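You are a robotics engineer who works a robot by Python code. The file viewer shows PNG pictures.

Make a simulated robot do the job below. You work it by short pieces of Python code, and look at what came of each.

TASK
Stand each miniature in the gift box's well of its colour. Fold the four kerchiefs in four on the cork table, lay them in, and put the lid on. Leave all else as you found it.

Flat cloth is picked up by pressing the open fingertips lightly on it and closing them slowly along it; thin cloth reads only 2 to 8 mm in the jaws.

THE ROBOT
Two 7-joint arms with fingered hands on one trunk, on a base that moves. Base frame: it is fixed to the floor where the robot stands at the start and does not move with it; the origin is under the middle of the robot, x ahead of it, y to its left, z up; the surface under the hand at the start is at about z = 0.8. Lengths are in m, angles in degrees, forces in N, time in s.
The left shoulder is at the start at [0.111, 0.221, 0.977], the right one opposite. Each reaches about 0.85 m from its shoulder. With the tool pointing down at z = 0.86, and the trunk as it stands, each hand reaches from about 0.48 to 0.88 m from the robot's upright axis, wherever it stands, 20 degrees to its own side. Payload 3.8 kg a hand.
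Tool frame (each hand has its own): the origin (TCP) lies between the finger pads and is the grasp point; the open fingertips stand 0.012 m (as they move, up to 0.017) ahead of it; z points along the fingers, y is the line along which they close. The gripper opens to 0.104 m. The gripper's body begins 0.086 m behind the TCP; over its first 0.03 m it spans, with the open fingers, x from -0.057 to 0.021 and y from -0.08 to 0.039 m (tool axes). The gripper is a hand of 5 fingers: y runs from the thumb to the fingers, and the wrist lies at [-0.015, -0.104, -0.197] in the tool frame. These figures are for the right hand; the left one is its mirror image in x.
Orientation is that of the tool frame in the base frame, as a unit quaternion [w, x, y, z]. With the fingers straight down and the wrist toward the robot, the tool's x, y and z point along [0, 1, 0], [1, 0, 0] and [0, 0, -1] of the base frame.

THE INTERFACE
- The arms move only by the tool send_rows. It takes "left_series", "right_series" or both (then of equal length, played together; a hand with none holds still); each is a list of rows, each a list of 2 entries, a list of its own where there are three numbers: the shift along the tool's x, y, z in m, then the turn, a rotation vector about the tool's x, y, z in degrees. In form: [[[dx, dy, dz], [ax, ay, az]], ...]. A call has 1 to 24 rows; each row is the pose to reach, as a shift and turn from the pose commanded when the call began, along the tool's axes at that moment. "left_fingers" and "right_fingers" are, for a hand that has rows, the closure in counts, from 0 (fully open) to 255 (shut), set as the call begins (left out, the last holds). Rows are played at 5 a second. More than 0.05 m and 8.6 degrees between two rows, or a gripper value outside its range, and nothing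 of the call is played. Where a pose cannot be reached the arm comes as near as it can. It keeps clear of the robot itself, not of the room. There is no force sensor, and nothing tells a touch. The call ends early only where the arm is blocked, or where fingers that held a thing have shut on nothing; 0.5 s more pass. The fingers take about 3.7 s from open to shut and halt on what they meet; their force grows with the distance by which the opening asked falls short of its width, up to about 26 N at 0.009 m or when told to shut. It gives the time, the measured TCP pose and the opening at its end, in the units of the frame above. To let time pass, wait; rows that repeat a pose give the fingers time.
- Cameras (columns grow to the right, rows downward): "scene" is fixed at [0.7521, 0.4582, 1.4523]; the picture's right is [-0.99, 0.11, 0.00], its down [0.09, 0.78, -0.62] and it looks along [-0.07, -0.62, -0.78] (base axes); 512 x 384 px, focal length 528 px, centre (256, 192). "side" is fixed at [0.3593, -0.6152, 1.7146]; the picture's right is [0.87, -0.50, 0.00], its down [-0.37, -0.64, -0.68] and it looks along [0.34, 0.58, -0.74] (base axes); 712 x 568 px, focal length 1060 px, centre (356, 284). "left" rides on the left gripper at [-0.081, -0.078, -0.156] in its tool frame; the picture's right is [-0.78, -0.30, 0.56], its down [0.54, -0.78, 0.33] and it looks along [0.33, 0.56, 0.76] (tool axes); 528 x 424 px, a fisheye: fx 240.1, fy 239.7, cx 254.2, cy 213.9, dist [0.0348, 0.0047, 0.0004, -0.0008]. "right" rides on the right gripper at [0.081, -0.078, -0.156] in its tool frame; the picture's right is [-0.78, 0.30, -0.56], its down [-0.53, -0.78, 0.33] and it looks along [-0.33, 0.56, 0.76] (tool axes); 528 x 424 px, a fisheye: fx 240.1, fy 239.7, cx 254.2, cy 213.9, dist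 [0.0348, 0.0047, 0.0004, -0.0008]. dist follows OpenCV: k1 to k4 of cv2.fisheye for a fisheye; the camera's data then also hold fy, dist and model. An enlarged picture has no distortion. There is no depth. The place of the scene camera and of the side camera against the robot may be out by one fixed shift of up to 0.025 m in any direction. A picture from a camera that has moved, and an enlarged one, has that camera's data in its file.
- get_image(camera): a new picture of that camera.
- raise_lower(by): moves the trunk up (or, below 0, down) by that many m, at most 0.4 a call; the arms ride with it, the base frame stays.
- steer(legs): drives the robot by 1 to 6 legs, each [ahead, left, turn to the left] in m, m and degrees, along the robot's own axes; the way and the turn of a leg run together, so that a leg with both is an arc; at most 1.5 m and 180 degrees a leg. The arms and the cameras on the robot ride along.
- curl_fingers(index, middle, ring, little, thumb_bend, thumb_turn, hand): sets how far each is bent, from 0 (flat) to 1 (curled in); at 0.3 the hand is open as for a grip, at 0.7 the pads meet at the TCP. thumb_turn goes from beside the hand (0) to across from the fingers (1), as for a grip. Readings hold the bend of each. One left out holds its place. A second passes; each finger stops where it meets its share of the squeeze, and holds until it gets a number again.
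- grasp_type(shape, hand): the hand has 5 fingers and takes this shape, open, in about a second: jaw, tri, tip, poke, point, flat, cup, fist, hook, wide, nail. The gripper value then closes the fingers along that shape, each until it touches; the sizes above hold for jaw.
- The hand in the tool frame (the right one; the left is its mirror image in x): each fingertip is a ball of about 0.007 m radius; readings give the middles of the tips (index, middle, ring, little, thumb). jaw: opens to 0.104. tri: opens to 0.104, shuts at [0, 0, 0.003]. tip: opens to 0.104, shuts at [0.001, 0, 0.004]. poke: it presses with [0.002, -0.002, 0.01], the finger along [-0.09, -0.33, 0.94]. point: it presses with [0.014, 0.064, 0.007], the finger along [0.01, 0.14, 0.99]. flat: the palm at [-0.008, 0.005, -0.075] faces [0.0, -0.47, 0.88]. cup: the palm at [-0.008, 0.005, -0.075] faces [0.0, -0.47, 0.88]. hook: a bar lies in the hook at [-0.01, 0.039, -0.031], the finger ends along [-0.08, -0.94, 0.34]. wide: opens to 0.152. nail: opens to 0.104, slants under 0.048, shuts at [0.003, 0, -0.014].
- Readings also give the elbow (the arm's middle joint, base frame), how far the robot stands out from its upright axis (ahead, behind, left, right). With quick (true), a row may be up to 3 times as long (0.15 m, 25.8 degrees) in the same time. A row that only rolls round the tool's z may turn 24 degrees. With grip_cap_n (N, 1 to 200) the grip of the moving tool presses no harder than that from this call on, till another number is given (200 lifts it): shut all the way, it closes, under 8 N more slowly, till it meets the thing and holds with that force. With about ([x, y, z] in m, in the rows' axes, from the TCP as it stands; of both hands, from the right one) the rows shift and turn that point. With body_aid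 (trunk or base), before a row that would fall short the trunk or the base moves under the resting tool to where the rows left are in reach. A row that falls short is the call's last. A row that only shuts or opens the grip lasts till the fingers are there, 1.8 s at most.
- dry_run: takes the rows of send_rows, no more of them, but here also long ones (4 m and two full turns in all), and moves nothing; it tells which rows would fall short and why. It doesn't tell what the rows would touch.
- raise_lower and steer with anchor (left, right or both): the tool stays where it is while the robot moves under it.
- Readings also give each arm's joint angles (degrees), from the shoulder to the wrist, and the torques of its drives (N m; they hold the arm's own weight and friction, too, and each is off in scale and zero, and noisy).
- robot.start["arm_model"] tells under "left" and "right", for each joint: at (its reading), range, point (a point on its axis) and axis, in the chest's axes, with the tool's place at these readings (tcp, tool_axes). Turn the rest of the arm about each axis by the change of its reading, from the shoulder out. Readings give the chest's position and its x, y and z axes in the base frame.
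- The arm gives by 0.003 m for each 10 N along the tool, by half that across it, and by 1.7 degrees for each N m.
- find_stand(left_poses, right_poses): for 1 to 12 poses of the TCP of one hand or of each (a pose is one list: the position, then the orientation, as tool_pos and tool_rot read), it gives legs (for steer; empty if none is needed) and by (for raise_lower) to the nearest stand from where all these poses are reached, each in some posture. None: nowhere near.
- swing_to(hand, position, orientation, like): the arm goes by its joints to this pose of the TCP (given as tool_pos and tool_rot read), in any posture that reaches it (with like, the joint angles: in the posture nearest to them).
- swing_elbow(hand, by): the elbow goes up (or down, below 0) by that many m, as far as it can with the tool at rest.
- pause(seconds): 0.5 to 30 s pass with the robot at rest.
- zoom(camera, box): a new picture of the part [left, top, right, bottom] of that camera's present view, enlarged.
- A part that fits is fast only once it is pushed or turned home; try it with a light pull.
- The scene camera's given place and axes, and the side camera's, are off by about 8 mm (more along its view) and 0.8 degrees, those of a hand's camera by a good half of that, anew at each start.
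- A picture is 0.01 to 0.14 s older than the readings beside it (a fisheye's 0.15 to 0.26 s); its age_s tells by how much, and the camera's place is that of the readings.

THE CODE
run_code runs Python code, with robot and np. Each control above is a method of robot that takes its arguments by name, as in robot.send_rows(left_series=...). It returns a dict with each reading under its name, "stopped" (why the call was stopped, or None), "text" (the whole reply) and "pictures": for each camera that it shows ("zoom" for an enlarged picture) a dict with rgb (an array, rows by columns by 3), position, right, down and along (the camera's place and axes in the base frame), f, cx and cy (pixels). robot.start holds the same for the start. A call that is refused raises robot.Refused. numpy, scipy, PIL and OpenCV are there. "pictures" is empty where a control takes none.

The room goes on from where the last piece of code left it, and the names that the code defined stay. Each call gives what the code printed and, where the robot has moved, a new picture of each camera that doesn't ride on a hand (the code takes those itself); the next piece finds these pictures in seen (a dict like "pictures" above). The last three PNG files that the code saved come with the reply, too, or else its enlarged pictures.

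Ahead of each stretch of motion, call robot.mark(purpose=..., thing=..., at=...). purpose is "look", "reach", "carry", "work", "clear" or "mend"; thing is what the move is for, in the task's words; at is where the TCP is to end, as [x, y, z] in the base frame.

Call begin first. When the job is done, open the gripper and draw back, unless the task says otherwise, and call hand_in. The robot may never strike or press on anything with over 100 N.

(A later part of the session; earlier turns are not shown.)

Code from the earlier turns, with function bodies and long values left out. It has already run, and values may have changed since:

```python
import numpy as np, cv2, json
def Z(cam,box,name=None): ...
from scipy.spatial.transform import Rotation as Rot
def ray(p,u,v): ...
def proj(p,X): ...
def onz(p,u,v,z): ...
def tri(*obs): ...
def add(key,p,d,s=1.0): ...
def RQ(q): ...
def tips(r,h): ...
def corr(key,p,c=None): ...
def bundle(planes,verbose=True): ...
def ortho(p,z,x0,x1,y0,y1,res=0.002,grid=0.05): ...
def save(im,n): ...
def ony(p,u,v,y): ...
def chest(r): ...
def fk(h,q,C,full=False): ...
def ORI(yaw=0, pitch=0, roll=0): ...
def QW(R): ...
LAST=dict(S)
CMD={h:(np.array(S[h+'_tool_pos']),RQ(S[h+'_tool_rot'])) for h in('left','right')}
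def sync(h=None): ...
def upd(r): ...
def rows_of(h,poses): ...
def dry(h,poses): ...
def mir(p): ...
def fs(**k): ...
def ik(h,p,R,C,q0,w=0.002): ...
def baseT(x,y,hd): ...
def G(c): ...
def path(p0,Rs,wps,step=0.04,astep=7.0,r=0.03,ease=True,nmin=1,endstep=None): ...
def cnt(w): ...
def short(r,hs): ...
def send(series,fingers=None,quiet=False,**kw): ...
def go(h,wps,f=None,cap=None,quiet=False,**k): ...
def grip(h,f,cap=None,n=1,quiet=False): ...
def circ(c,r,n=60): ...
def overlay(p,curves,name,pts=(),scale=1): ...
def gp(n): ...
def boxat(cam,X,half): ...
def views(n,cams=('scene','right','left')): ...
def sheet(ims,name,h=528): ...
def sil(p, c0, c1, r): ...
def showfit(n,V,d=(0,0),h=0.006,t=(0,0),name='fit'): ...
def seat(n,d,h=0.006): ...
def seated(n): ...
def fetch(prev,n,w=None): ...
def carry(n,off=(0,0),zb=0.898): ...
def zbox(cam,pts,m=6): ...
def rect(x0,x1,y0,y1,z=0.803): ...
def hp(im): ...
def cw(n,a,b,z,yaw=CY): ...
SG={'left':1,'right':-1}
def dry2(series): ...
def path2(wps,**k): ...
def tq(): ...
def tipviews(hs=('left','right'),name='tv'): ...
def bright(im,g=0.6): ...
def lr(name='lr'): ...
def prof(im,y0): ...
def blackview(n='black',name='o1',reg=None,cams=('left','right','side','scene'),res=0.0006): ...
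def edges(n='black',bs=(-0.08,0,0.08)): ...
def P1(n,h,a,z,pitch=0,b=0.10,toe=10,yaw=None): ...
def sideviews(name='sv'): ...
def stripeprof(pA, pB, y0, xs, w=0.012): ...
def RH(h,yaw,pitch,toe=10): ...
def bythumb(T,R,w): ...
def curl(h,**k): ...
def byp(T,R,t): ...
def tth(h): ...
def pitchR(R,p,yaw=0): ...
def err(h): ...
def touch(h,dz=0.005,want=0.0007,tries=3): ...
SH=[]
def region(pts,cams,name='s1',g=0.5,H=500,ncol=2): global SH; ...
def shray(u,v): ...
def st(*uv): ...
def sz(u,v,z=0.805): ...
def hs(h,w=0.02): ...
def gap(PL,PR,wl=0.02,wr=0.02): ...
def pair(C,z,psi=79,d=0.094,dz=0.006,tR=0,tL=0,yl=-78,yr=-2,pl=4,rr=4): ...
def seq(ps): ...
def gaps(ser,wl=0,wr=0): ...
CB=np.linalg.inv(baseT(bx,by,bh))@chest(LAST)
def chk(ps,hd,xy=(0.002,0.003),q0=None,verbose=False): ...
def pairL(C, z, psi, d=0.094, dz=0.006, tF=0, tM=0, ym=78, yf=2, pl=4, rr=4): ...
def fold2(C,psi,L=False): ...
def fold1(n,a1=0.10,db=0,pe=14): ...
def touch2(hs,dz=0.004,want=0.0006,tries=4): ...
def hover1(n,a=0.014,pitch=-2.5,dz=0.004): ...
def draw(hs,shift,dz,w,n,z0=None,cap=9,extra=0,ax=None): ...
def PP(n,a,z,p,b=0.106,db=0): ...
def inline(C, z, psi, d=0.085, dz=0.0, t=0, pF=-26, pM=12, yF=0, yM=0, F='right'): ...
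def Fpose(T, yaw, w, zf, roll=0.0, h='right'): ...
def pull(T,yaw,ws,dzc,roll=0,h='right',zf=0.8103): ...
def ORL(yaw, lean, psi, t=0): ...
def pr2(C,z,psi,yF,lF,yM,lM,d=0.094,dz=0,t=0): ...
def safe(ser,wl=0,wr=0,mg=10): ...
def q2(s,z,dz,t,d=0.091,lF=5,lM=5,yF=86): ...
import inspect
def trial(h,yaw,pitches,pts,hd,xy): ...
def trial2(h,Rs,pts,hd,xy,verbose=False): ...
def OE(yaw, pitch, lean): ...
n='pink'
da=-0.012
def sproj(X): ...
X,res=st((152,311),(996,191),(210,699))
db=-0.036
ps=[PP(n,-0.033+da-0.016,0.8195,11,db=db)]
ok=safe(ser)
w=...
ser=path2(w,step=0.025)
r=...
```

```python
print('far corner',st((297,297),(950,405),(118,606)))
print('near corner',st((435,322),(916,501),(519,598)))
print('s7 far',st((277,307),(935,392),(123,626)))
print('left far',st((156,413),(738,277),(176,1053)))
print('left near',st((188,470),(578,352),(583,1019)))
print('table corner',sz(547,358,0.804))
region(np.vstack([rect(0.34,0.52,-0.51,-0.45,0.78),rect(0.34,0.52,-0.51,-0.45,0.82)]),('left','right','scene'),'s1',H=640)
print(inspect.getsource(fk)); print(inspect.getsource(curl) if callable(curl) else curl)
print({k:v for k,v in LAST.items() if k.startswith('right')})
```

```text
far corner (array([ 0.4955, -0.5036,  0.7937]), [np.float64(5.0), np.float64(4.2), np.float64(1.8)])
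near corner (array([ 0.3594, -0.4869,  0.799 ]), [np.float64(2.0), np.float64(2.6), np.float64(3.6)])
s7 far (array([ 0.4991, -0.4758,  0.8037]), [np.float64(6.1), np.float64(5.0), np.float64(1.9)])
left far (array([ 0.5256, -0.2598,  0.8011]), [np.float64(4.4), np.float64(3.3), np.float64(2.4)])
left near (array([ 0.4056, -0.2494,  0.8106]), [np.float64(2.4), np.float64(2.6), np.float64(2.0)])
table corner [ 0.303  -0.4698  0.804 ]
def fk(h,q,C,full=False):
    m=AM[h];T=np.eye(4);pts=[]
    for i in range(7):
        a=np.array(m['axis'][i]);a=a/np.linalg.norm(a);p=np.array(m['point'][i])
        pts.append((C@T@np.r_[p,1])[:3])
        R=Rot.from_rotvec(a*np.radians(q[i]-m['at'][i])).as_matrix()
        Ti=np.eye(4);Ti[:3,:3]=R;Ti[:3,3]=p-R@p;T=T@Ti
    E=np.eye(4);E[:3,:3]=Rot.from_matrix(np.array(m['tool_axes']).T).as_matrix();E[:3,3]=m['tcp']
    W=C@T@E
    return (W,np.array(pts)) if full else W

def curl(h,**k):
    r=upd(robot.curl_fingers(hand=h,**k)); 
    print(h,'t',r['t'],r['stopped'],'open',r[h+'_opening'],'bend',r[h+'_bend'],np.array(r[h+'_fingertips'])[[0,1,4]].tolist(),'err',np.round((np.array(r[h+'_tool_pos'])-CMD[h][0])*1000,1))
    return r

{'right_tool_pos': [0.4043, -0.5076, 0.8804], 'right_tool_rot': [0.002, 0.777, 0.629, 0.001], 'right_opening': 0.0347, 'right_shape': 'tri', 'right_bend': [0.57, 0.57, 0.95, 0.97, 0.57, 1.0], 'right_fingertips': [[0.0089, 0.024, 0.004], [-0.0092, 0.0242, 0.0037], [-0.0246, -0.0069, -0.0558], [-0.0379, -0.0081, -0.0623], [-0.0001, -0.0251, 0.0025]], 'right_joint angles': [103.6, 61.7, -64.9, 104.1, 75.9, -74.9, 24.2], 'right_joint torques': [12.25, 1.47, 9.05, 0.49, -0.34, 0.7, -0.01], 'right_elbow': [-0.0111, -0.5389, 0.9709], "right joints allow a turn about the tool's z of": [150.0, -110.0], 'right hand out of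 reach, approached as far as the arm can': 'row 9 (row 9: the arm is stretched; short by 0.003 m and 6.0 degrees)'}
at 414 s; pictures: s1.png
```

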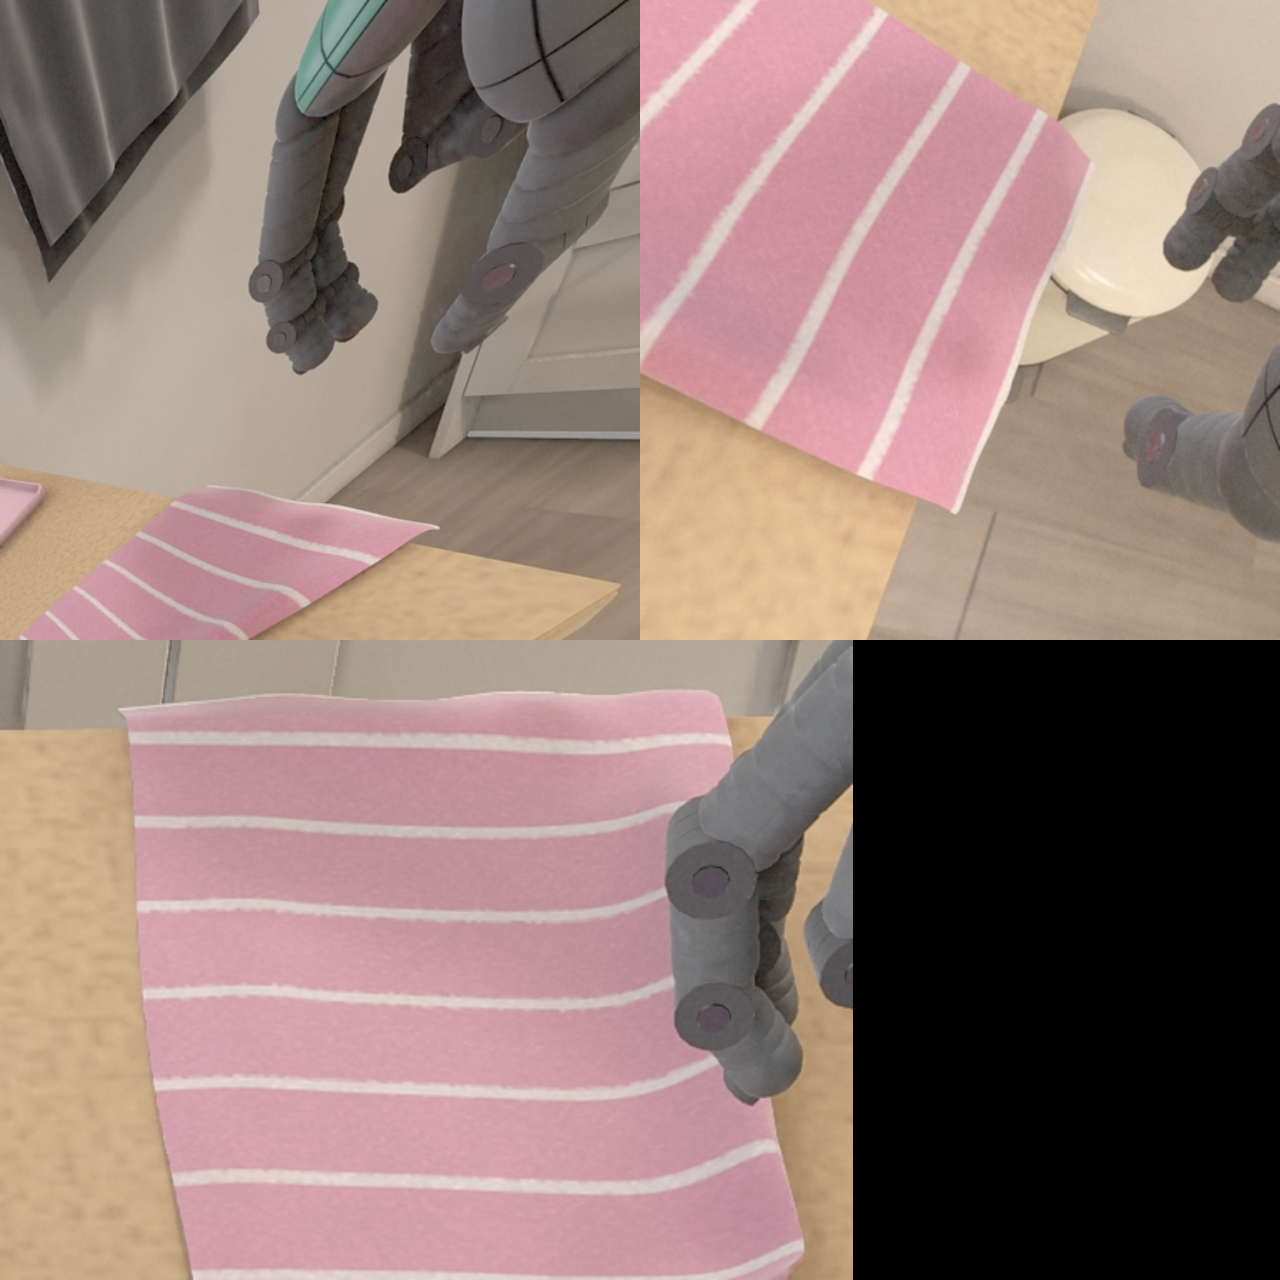

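```python
print('table end (right cam)',sz(1061,112,0.804),sz(915,503,0.804))
print('cloth edge (right cam)',sz(1092,161,0.794),sz(1022,345,0.797),sz(957,511,0.800))
def tipoff(w): return np.array([0,w/2+0.007,0.004])
def thoff(w): return np.array([0,-w/2-0.008,0.0025])
def byfinger(Pf,R_,w): return (np.array(Pf,float)-R_.apply(tipoff(w)),R_)
yaw=-96;w0=0.056
R1=ORI(yaw,-33,0)
out=Rot.from_euler('z',yaw,degrees=True).apply([1,0,0])
Te=np.array([0.428,-0.474,0])
hookP=byfinger(Te+out*0.0105+[0,0,0.777],R1,w0)
preP=byfinger(Te+out*0.034+[0,0,0.780],R1,w0)
hiP=byfinger(Te+out*0.045+[0,0,0.83],R1,w0)
print('hook',hookP[0].round(4),'thumb',(hookP[0]+R1.apply(thoff(w0))).round(4),'pre thumb',(preP[0]+R1.apply(thoff(w0))).round(4))
sr=path(*CMD['right'],[hiP,preP]);print(len(sr));print(dry2({'right':sr}))
C=baseT(-0.023,0.001,-29.2)@CB;q=np.array(LAST['right_joint angles'],float)
endP=(np.array([0.466,-0.28,0.826]),ORI(-101,20,0))
for P in sr+[hookP]+path(*hookP,[(np.array([0.44,-0.42,0.885]),ORI(-98,-5,0)),endP]):
    q,e,a=ik('right',P[0],P[1],C,q);W,pp=fk('right',q,C,True)
    print(P[0].round(3),q.round().astype(int),round(e*1000,1),'elbow',pp[3].round(2),'wrist',pp[5].round(2),'gap',gap(CMD['left'],P,0.034,0.05)[0])
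```

```text
table end (right cam) [ 0.5042 -0.4834  0.804 ] [ 0.3607 -0.473   0.804 ]
cloth edge (right cam) [ 0.496 -0.504  0.794] [ 0.4152 -0.4941  0.797 ] [ 0.361  -0.4866  0.8   ]
hook [ 0.4297 -0.4574  0.7994] thumb [ 0.433  -0.426   0.8169] pre thumb [ 0.4306 -0.4494  0.8199]
16
every row is in reach
right fingertips at the last pose, as now bent (base frame): [[0.434, -0.5, 0.786], [0.417, -0.498, 0.786], [0.4, -0.502, 0.854], [0.388, -0.504, 0.859], [0.43, -0.458, 0.814]]
[ 0.405 -0.507  0.878] [104  60 -66 103  75 -76  28] 0.0 elbow [-0.01 -0.54  0.97] wrist [ 0.3  -0.5   1.08] gap 79
[ 0.407 -0.506  0.876] [105  58 -66 101  74 -80  34] 0.0 elbow [ 0.   -0.54  0.97] wrist [ 0.31 -0.49  1.08] gap 90
[ 0.408 -0.505  0.874] [105  57 -67 100  73 -83  41] 0.0 elbow [ 0.01 -0.54  0.97] wrist [ 0.32 -0.49  1.08] gap 103
[ 0.41  -0.504  0.872] [106  55 -67  98  72 -86  47] 0.0 elbow [ 0.02 -0.53  0.97] wrist [ 0.33 -0.49  1.08] gap 118
[ 0.412 -0.502  0.87 ] [106  53 -68  97  72 -89  53] 0.0 elbow [ 0.03 -0.53  0.98] wrist [ 0.34 -0.49  1.08] gap 134
[ 0.413 -0.501  0.868] [107  51 -68  95  72 -91  58] 0.0 elbow [ 0.04 -0.53  0.98] wrist [ 0.35 -0.49  1.08] gap 137
[ 0.415 -0.5    0.866] [107  50 -69  92  72 -94  64] 0.0 elbow [ 0.05 -0.53  0.98] wrist [ 0.36 -0.49  1.08] gap 140
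[ 0.417 -0.499  0.864] [107  48 -69  90  72 -97  69] 0.0 elbow [ 0.05 -0.52  0.98] wrist [ 0.37 -0.49  1.08] gap 145
[ 0.418 -0.498  0.862] [108  46 -69  88  73 -99  75] 0.0 elbow [ 0.06 -0.52  0.98] wrist [ 0.37 -0.49  1.08] gap 151
[ 0.419 -0.496  0.86 ] [ 108   45  -69   85   74 -101   80] 0.0 elbow [ 0.07 -0.52  0.98] wrist [ 0.38 -0.49  1.08] gap 157
[ 0.421 -0.495  0.857] [ 108   44  -69   83   75 -104   85] 0.0 elbow [ 0.08 -0.52  0.98] wrist [ 0.39 -0.5   1.08] gap 163
[ 0.422 -0.494  0.855] [ 108   42  -69   81   76 -106   90] 0.0 elbow [ 0.08 -0.51  0.98] wrist [ 0.4  -0.5   1.08] gap 170
[ 0.423 -0.493  0.852] [ 107   41  -69   78   77 -107   96] 0.0 elbow [ 0.09 -0.51  0.98] wrist [ 0.4  -0.51  1.07] gap 176
[ 0.425 -0.49   0.843] [ 106   40  -69   77   78 -108  100] 0.0 elbow [ 0.09 -0.51  0.97] wrist [ 0.41 -0.51  1.07] gap 176
[ 0.427 -0.484  0.815] [ 104   41  -69   78   77 -105  102] 0.0 elbow [ 0.09 -0.51  0.96] wrist [ 0.41 -0.5   1.04] gap 173
[ 0.427 -0.481  0.802] [ 102   41  -70   79   77 -104  102] 0.0 elbow [ 0.09 -0.51  0.95] wrist [ 0.41 -0.5   1.02] gap 171
[ 0.43  -0.457  0.799] [ 102   40  -70   82   77 -104  106] 0.0 elbow [ 0.09 -0.51  0.95] wrist [ 0.41 -0.48  1.02] gap 154
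[ 0.431 -0.453  0.81 ] [ 104   39  -71   84   75 -106  108] 0.0 elbow [ 0.1  -0.51  0.96] wrist [ 0.42 -0.46  1.03] gap 142
[ 0.433 -0.444  0.829] [ 107   36  -73   85   72 -110  112] 0.0 elbow [ 0.11 -0.5   0.97] wrist [ 0.42 -0.42  1.05] gap 122
[ 0.436 -0.436  0.849] [ 111   33  -75   86   70 -114  114] 0.0 elbow [ 0.12 -0.49  0.99] wrist [ 0.43 -0.39  1.07] gap 100
[ 0.438 -0.427  0.867] [ 119   31  -85   86   73 -114  118] 0.0 elbow [ 0.13 -0.48  1.02] wrist [ 0.43 -0.36  1.08] gap 83
[ 0.441 -0.411  0.877] [ 126   26  -93   86   76 -114  122] 0.0 elbow [ 0.15 -0.47  1.05] wrist [ 0.44 -0.32  1.08] gap 61
[ 0.447 -0.382  0.869] [ 130   19 -100   86   79 -114  129] 0.0 elbow [ 0.17 -0.44  1.07] wrist [ 0.45 -0.27  1.06] gap 24
[ 0.453 -0.349  0.855] [ 132   11 -107   84   82 -114  134] 0.0 elbow [ 0.19 -0.4   1.08] wrist [ 0.46 -0.22  1.04] gap -10
[ 0.459 -0.316  0.841] [ 134    1 -113   79   86 -114  139] 0.0 elbow [ 0.21 -0.36  1.08] wrist [ 0.47 -0.17  1.01] gap -26
[ 0.464 -0.291  0.831] [ 135   -8 -117   75   90 -114  141] 0.0 elbow [ 0.23 -0.32  1.08] wrist [ 0.48 -0.13  0.99] gap -21
[ 0.466 -0.28   0.826] [ 135  -12 -120   72   92 -114  141] 0.0 elbow [ 0.23 -0.3   1.08] wrist [ 0.48 -0.11  0.98] gap -20
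at 414 s; pictures: scene, side
```

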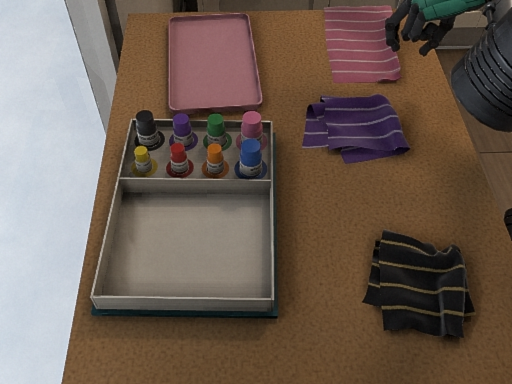

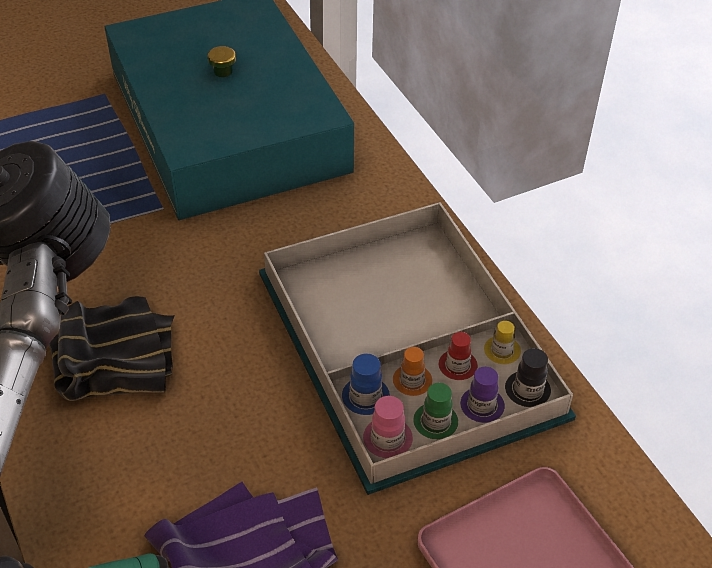

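```python
Te=np.array([0.428,-0.478,0])
preP=byfinger(Te+out*0.034+[0,0,0.781],R1,w0)
hiP=byfinger(Te+out*0.045+[0,0,0.83],R1,w0)
sr=path(*CMD['right'],[hiP,preP],astep=8.2)
if safe({'right':sr},0.034,w0):
    robot.mark(purpose='reach',thing='pink kerchief',at=[float(x) for x in preP[0]])
    r=send({'right':sr},{'right':cnt(w0)})
    print(np.round(tips(LAST,'right'),4))
    region(np.vstack([rect(0.36,0.50,-0.53,-0.44,0.77),rect(0.36,0.50,-0.53,-0.44,0.83)]),('left','right','scene'),'s1',H=640)
```

```text
gap 80 ['every row is in reach']
t=417.0 stopped=None
 right: pos [0.4277, -0.4841, 0.8037] err_mm [0.4 0.7 0.3] rot_err [ 0.1 -0.   0. ] open 0.0534 q [102.4, 41.4, -69.2, 79.9, 76.9, -104.4, 102.0] right joints allow a turn about the tool's z of: [50.0, -170.0]
[[ 0.4331 -0.5117  0.7813]
 [ 0.416  -0.5102  0.7811]
 [ 0.4006 -0.5061  0.8542]
 [ 0.3872 -0.5072  0.8603]
 [ 0.431  -0.4523  0.8208]]
at 417 s; pictures: scene, side, s1.png
```

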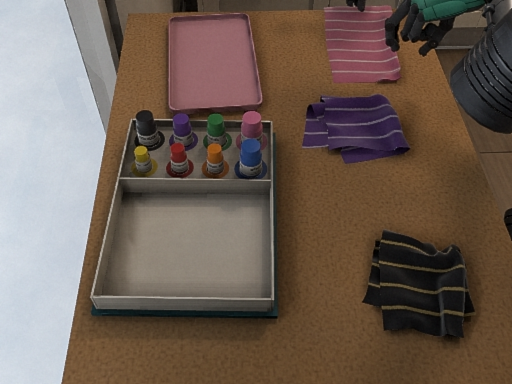

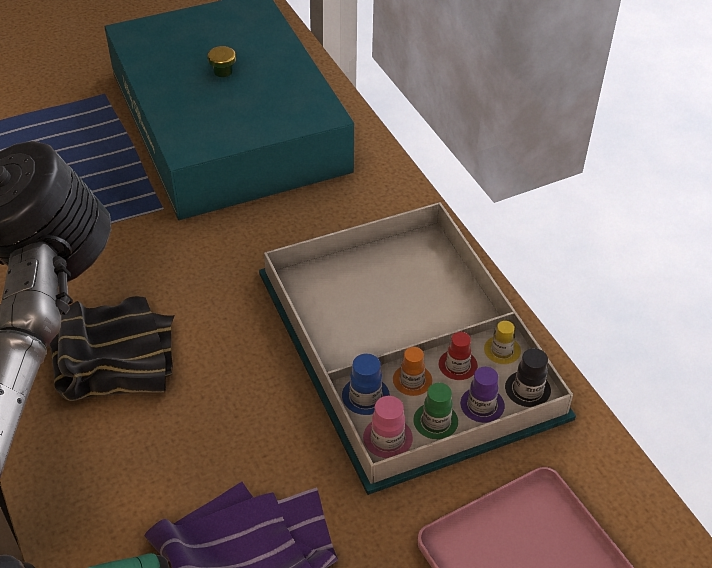

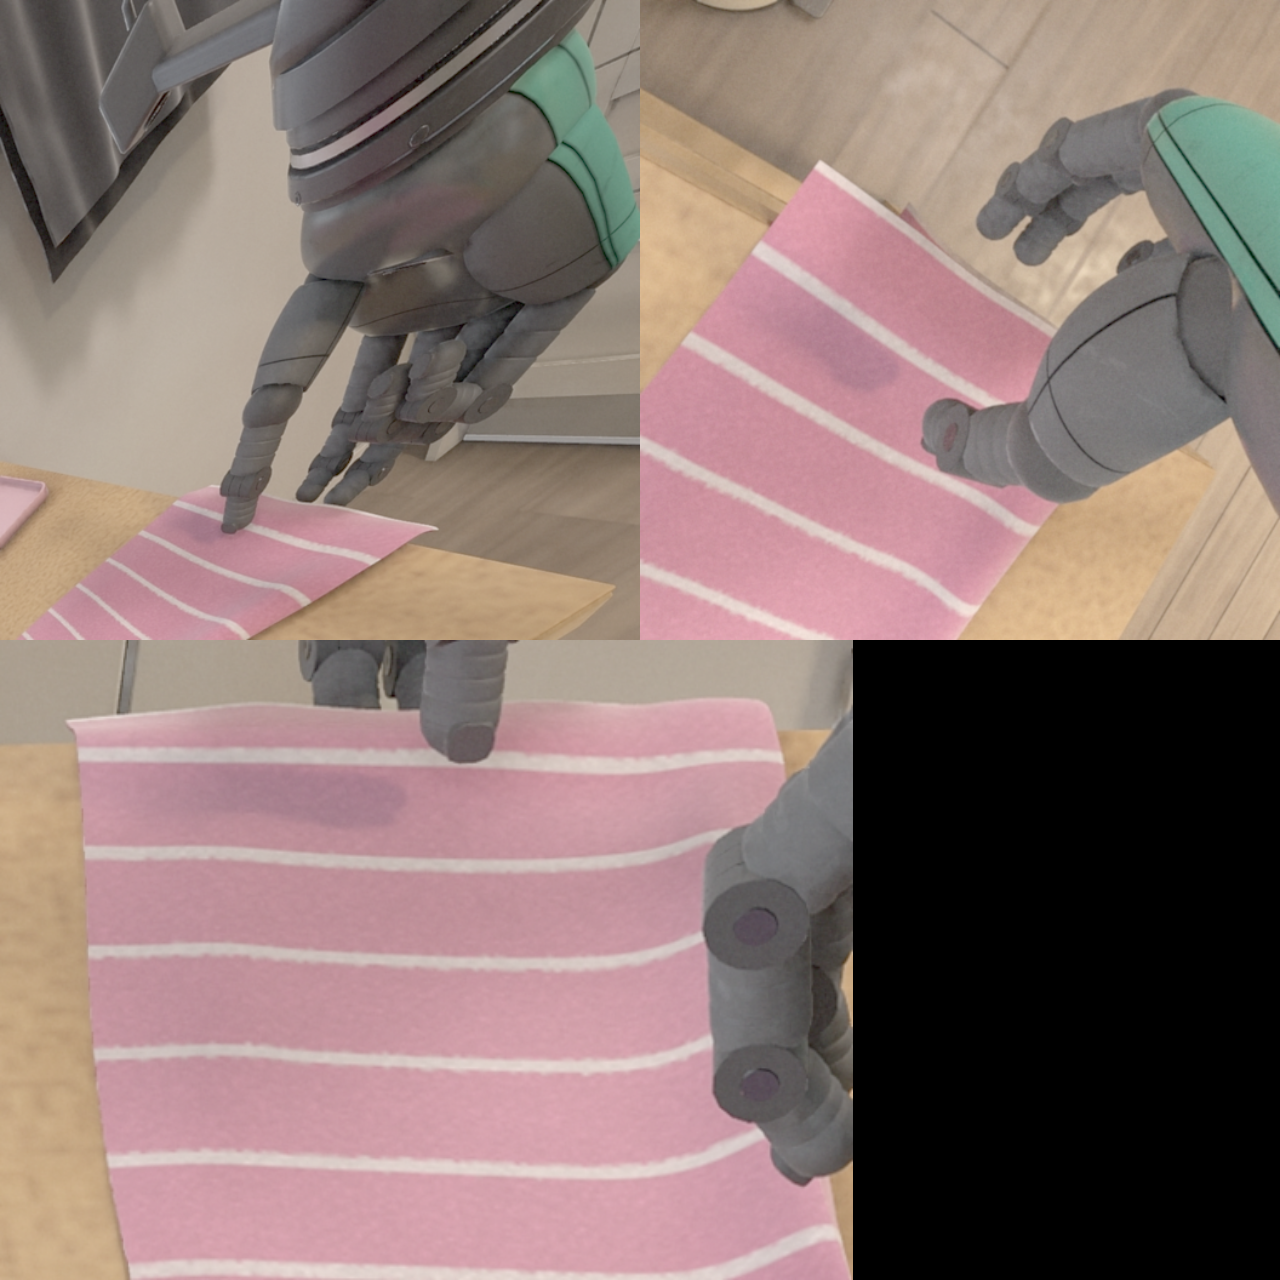

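```python
print('cam',SH[1]['p']['position'])
print('table top edge',sz(640,158,0.804),sz(768,228,0.804),sz(1190,458,0.804))
print('top far corner',st((212,486),(821,160),(68,720)))
print('top edge',sz(930,240,0.797),sz(1040,318,0.797))
for z in (0.79,0.78): print('lower corner',sz(909,205,z))
print(sproj(tips(LAST,'right')[0]),sproj(tips(LAST,'right')[1]),sproj(tips(LAST,'right')[4]))
region(np.vstack([rect(0.40,0.52,-0.52,-0.47,0.775),rect(0.40,0.52,-0.52,-0.47,0.80)]),('right',),'s1',H=800)
```

```text
cam [ 0.5028 -0.5126  0.9736]
table top edge [ 0.5343 -0.4847  0.804 ] [ 0.4988 -0.4823  0.804 ] [ 0.327  -0.4712  0.804 ]
top far corner (array([ 0.4944, -0.5063,  0.7907]), [np.float64(1.7), np.float64(1.1), np.float64(0.9)])
top edge [ 0.4545 -0.4992  0.797 ] [ 0.4071 -0.4926  0.797 ]
lower corner [ 0.4642 -0.5056  0.79  ]
lower corner [ 0.4621 -0.5052  0.78  ]
[('left', [302, 500]), ('right', [990, 227]), ('scene', [356, 723])] [('left', [331, 505]), ('right', [1027, 252]), ('scene', [439, 723])] [('left', [229, 526]), ('right', [938, 434]), ('scene', [463, 717])]
at 417 s; pictures: s1.png
```

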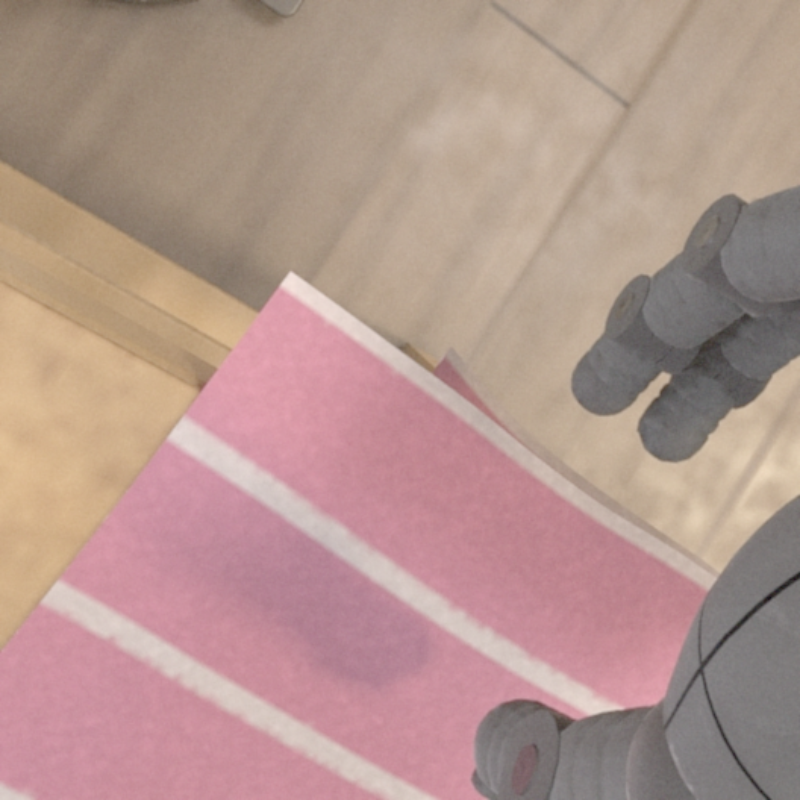

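```python
w0=0.0534;R2=ORI(yaw,-38,0)
Te=np.array([0.428,-0.478,0])
A=byfinger(Te+out*0.028+[0,0,0.7735],R2,w0)
B=byfinger(Te+out*0.0085+[0,0,0.7735],R2,w0)
C_=byfinger(Te+out*0.0085+[0,0,0.806],R2,w0)
D=byfinger(Te+out*0.006+[0,0,0.815],R2,w0)
print('thumb z',(B[0]+R2.apply(thoff(w0))).round(4))
sr=path(*CMD['right'],[A,B,C_,D],step=0.008,r=0.005)
if safe({'right':sr},0.034,w0):
    robot.mark(purpose='reach',thing='pink kerchief',at=[float(x) for x in D[0]])
    r=send({'right':sr})
    print(np.round(tips(LAST,'right'),4))
    region(np.vstack([rect(0.36,0.50,-0.52,-0.44,0.79),rect(0.36,0.50,-0.52,-0.44,0.85)]),('left','right','scene'),'s1',H=560)
```

```text
thumb z [ 0.4326 -0.4338  0.8168]
gap 149 ['every row is in reach']
t=419.4 stopped=None
 right: pos [0.4299, -0.4606, 0.8396] err_mm [ 0.  -0.6  0.7] rot_err [ 0.1 -0.   0.1] open 0.0534 q [104.8, 40.1, -67.1, 79.2, 82.7, -107.3, 103.9] right joints allow a turn about the tool's z of: [50.0, -170.0]
[[ 0.4355 -0.4862  0.8149]
 [ 0.4185 -0.4846  0.8147]
 [ 0.4024 -0.4869  0.8878]
 [ 0.3889 -0.4886  0.8936]
 [ 0.433  -0.4304  0.8594]]
at 419 s; pictures: scene, side, s1.png
```

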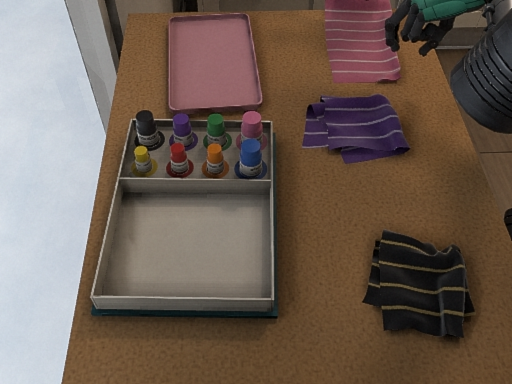

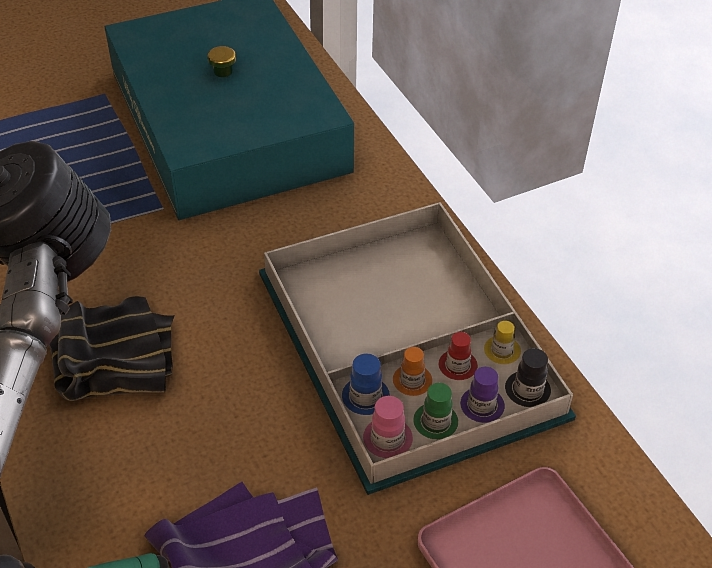

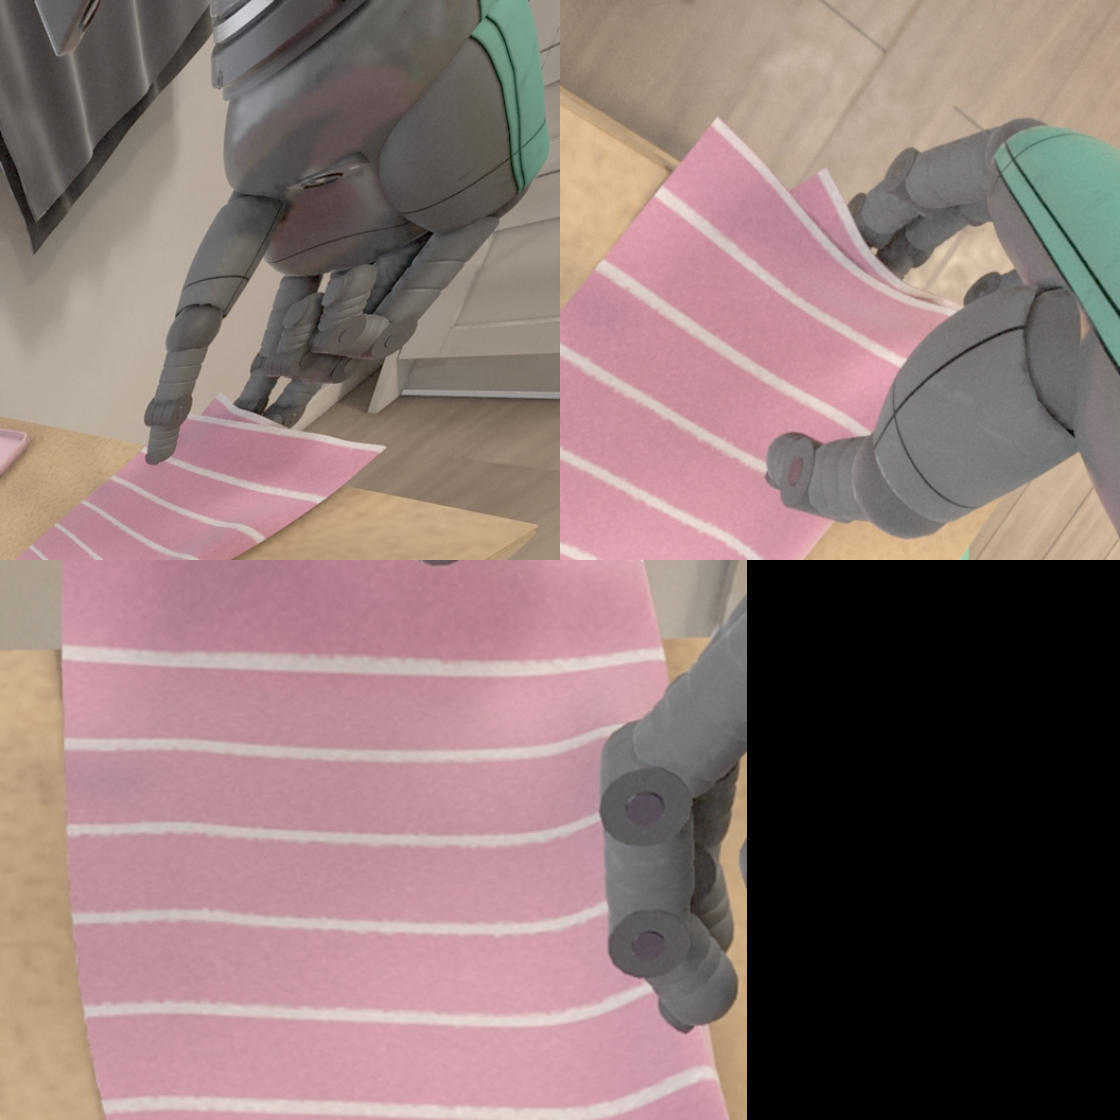

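```python
c=tips(LAST,'right')[0:2].mean(0)
pts=[c+np.array([0.04,0.028,0.015])*[a,b,e]+[0.005,0.005,0.01] for a in(1,-1) for b in(1,-1) for e in(1,-1)]
region(pts,('left','right'),'s1',H=700)
print([sproj(t) for t in tips(LAST,'right')[[0,1]]])
```

```text
[[('left', [287, 399]), ('right', [1032, 294])], [('left', [359, 412]), ('right', [1114, 349])]]
at 419 s; pictures: s1.png
```

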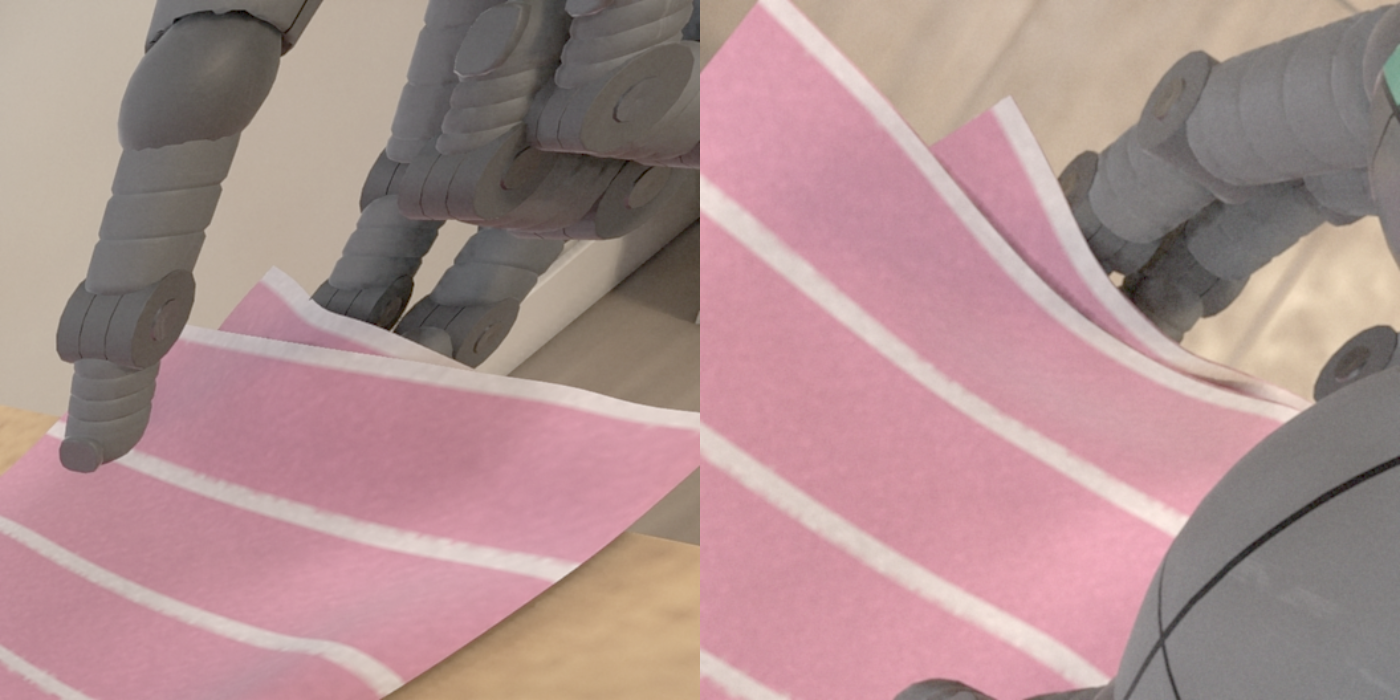

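```python
N=11;sr=[]
for k in range(1,N+1):
    t=k/N;R_=ORI(yaw,-38+10*t,0)
    sr.append(byfinger(Te+out*(0.006-0.010*t)+[0,0,0.815-0.0005*t],R_,w0+(0.002-w0)*t))
robot.mark(purpose='reach',thing='pink kerchief',at=[float(x) for x in sr[-1][0]])
r=send({'right':sr},{'right':255},grip_cap_n=14)
print(np.round(tips(LAST,'right'),4))
c=tips(LAST,'right')[0:2].mean(0)
pts=[c+np.array([0.07,0.04,0.015])*[a,b,e]+[0.005,0.005,0.01] for a in(1,-1) for b in(1,-1) for e in(1,-1)]
region(pts,('left','right'),'s1',H=700)
```

```text
t=422.1 stopped=None
 right: pos [0.4291, -0.4686, 0.8229] err_mm [0.1 0.3 1.1] rot_err [ 0.2  0.1 -0. ] open 0.0 q [105.4, 39.7, -70.8, 83.2, 75.0, -107.8, 106.2] right joints allow a turn about the tool's z of: [60.0, -180.0]
[[ 0.4372 -0.4685  0.8188]
 [ 0.42   -0.4662  0.8166]
 [ 0.4019 -0.4866  0.8769]
 [ 0.3899 -0.4871  0.8818]
 [ 0.4294 -0.4576  0.8238]]
at 423 s; pictures: scene, side, s1.png
```

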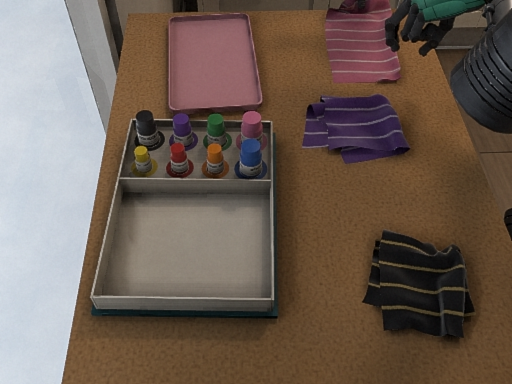

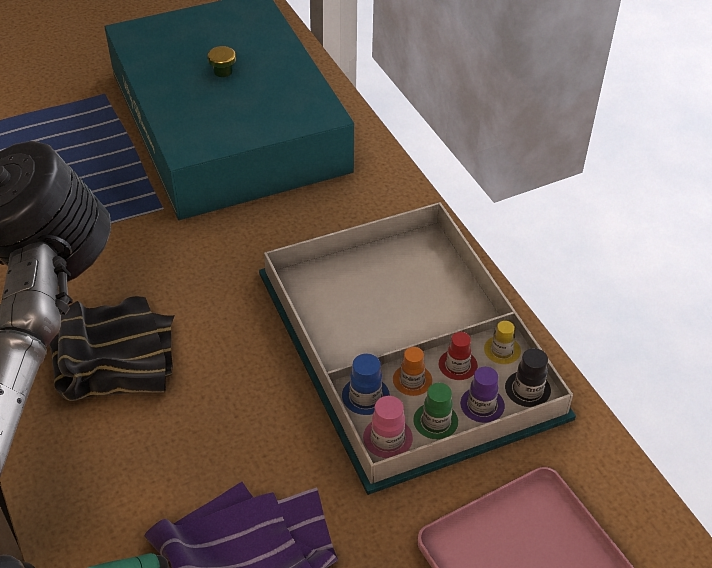

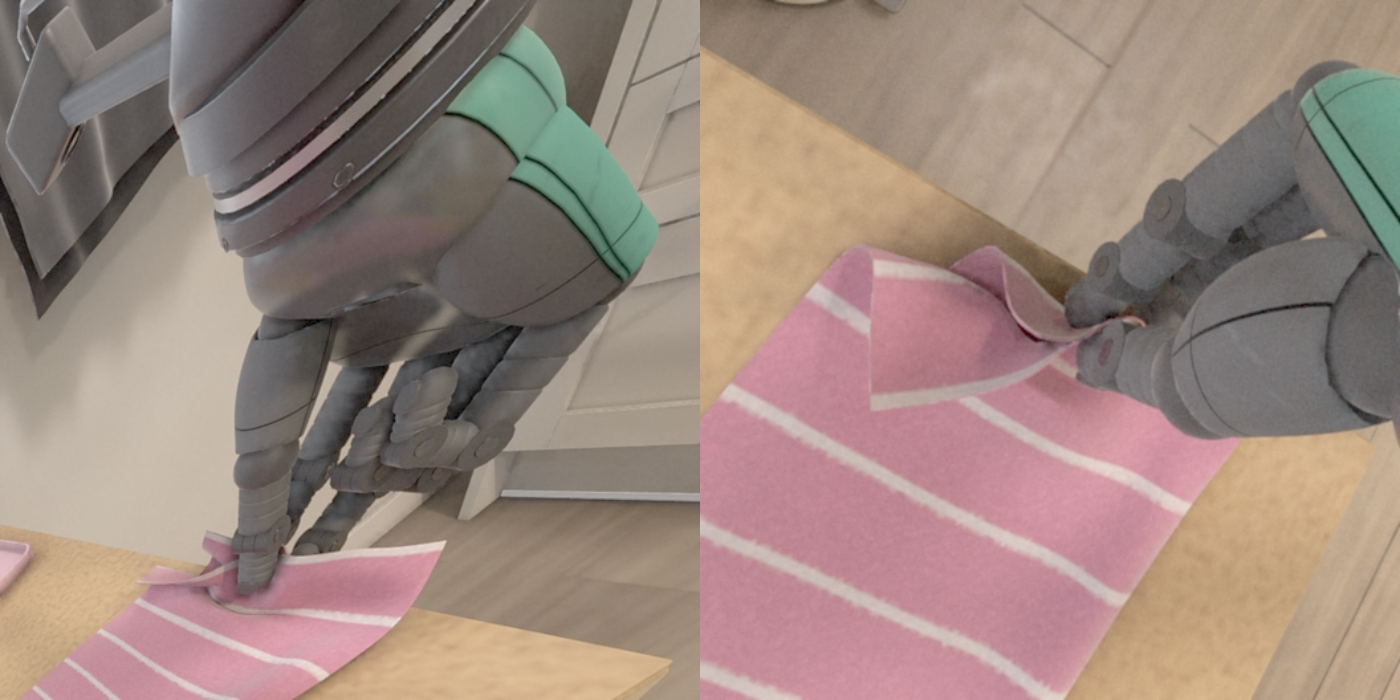

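```python
mid1=(np.array([0.436,-0.435,0.878]),ORI(-97,-16,0))
apex=(np.array([0.452,-0.35,0.905]),ORI(-99,2,0))
Lw=[(np.array([0.43,-0.13,0.93]),CMD['left'][1]),(np.array([0.48,0.06,0.93]),ORI(-14,0,0))]
ser=path2({'left':Lw,'right':[mid1,apex]},step=0.032)
if safe(ser,0.034,0):
    robot.mark(purpose='work',thing='pink kerchief',at=[float(x) for x in apex[0]])
    r=send(ser)
    region(np.vstack([rect(0.36,0.54,-0.44,-0.24,0.80),rect(0.38,0.52,-0.40,-0.28,0.92)]),('left','right','scene'),'s1',H=560)
```

```text
gap 152 ['left hand would fall short: row 8, 9, 10, 11 (row 8: joint 4 at its end (1 is at the shoulder); short by 0.011 m and 0.0 degrees; another posture of the arm reaches the last pose; with body_aid the robot looks for a place from which the rows are in reach)']
at 423 s; pictures: scene, side
```

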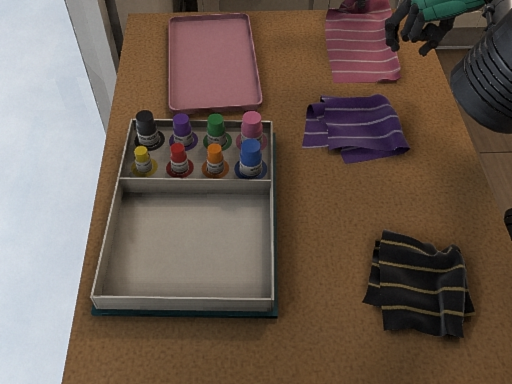

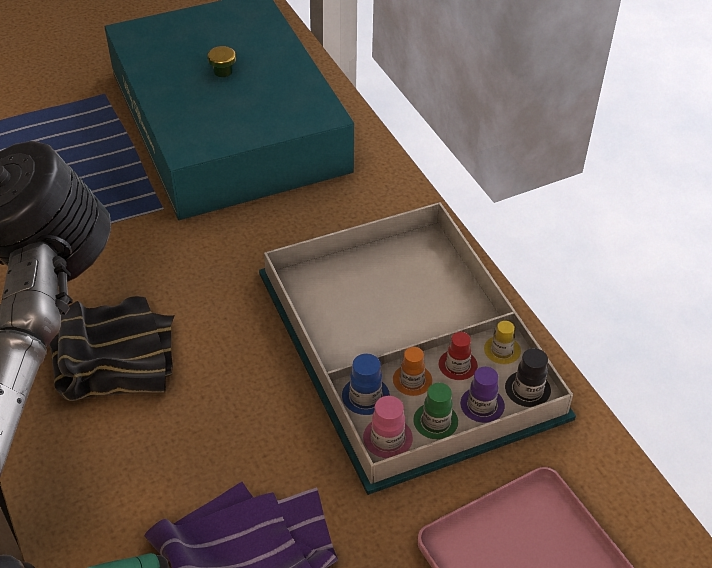

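```python
Lw=[(np.array([0.46,-0.12,0.93]),CMD['left'][1]),(np.array([0.545,0.055,0.93]),ORI(-25,0,0))]
print(gap(Lw[-1],endP,0.034,0.03))
ser=path2({'left':Lw,'right':[mid1,apex]},step=0.034)
if safe(ser,0.034,0):
    robot.mark(purpose='work',thing='pink kerchief',at=[float(x) for x in apex[0]])
    r=send(ser)
    region(np.vstack([rect(0.36,0.54,-0.44,-0.24,0.80),rect(0.38,0.52,-0.40,-0.28,0.92)]),('left','right','scene'),'s1',H=560)
```

```text
(112, 30, 29)
gap 150 ['every row is in reach']
t=426.3 stopped=None
 left: pos [0.5446, 0.0547, 0.9303] err_mm [-0.4 -0.3  0.3] rot_err [-0.2  0.1 -0.1] open 0.0335 q [140.3, 92.3, -88.8, 131.0, 84.3, -86.5, 42.5]
 right: pos [0.452, -0.3499, 0.9051] err_mm [0.  0.1 0.1] rot_err [-0.2 -0.  -0.1] open 0.0 q [144.6, 11.8, -112.3, 83.7, 95.4, -107.6, 130.0] left joints allow a turn about the tool's z of: [170.0, -50.0] right joints allow a turn about the tool's z of: [50.0, -220.0]
at 427 s; pictures: scene, side, s1.png
```

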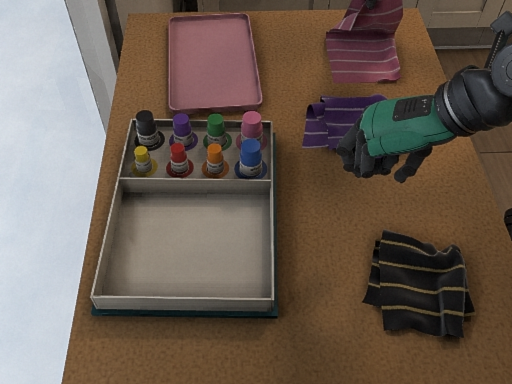

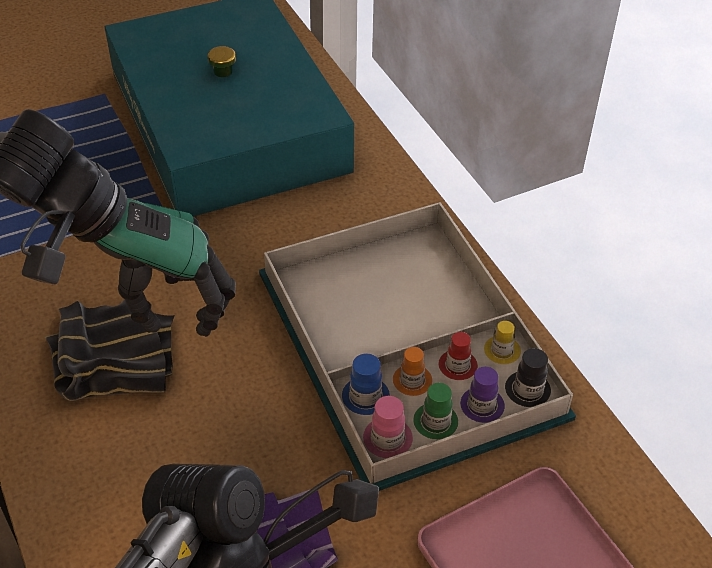

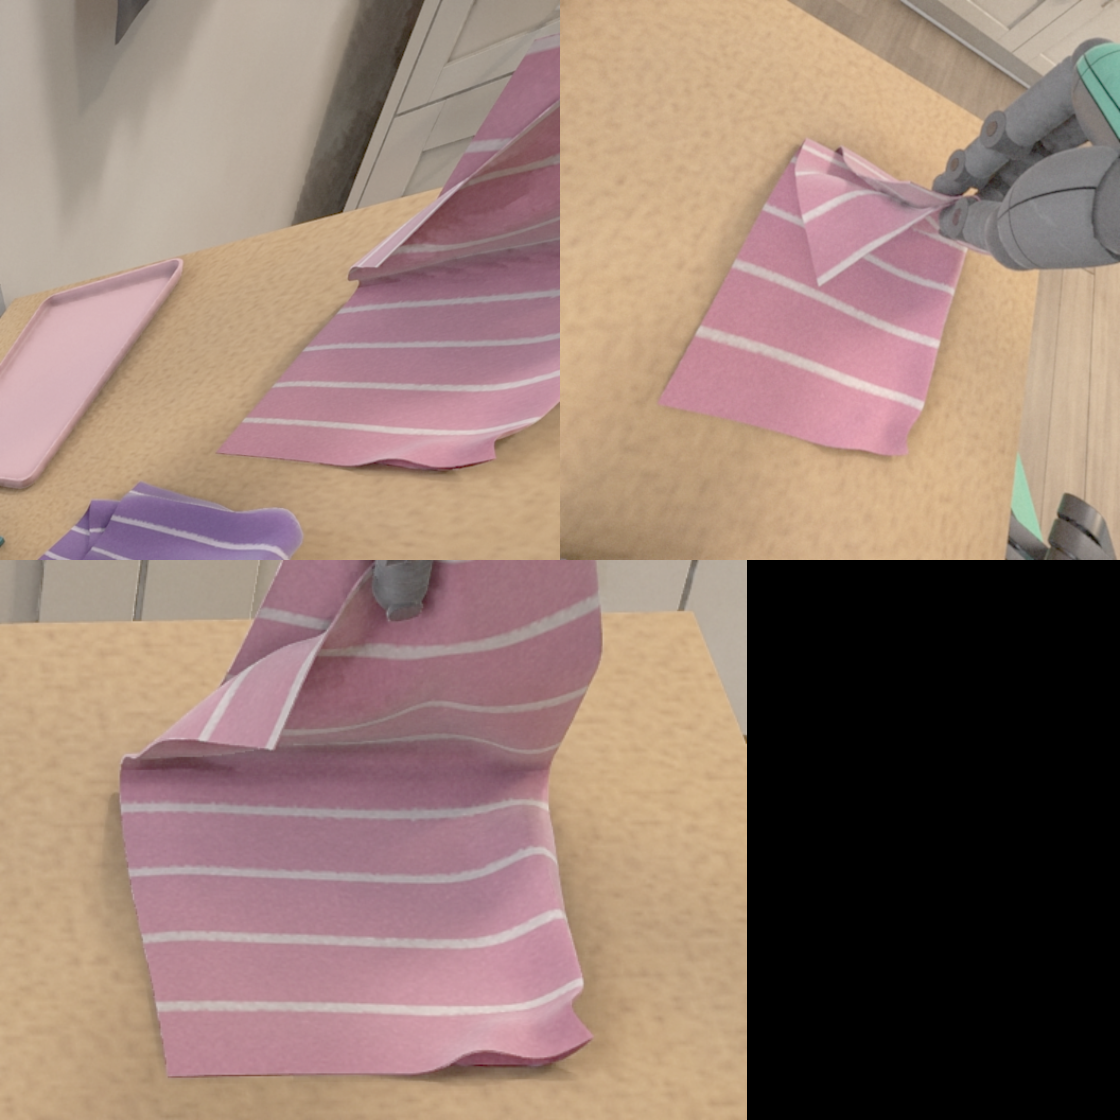

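```python
ov=(np.array([0.482,-0.262,0.878]),ORI(-99,6,0))
sr=path(*CMD['right'],[(np.array([0.47,-0.30,0.897]),ORI(-99,4,0)),ov],step=0.018)
if safe({'right':sr},0.034,0):
    robot.mark(purpose='work',thing='pink kerchief',at=[float(x) for x in ov[0]])
    r=send({'right':sr})
    region(np.vstack([rect(0.38,0.55,-0.40,-0.23,0.80),rect(0.40,0.54,-0.33,-0.24,0.89)]),('left','right','scene'),'s1',H=560)
```

```text
gap 93 ['every row is in reach']
t=428.4 stopped=None
 right: pos [0.4826, -0.2618, 0.8782] err_mm [0.6 0.2 0.2] rot_err [ 0.1  0.1 -0.1] open 0.0 q [135.8, -4.3, -105.6, 71.4, 90.5, -115.2, 135.4] right joints allow a turn about the tool's z of: [30.0, -230.0]
at 429 s; pictures: scene, side, s1.png
```

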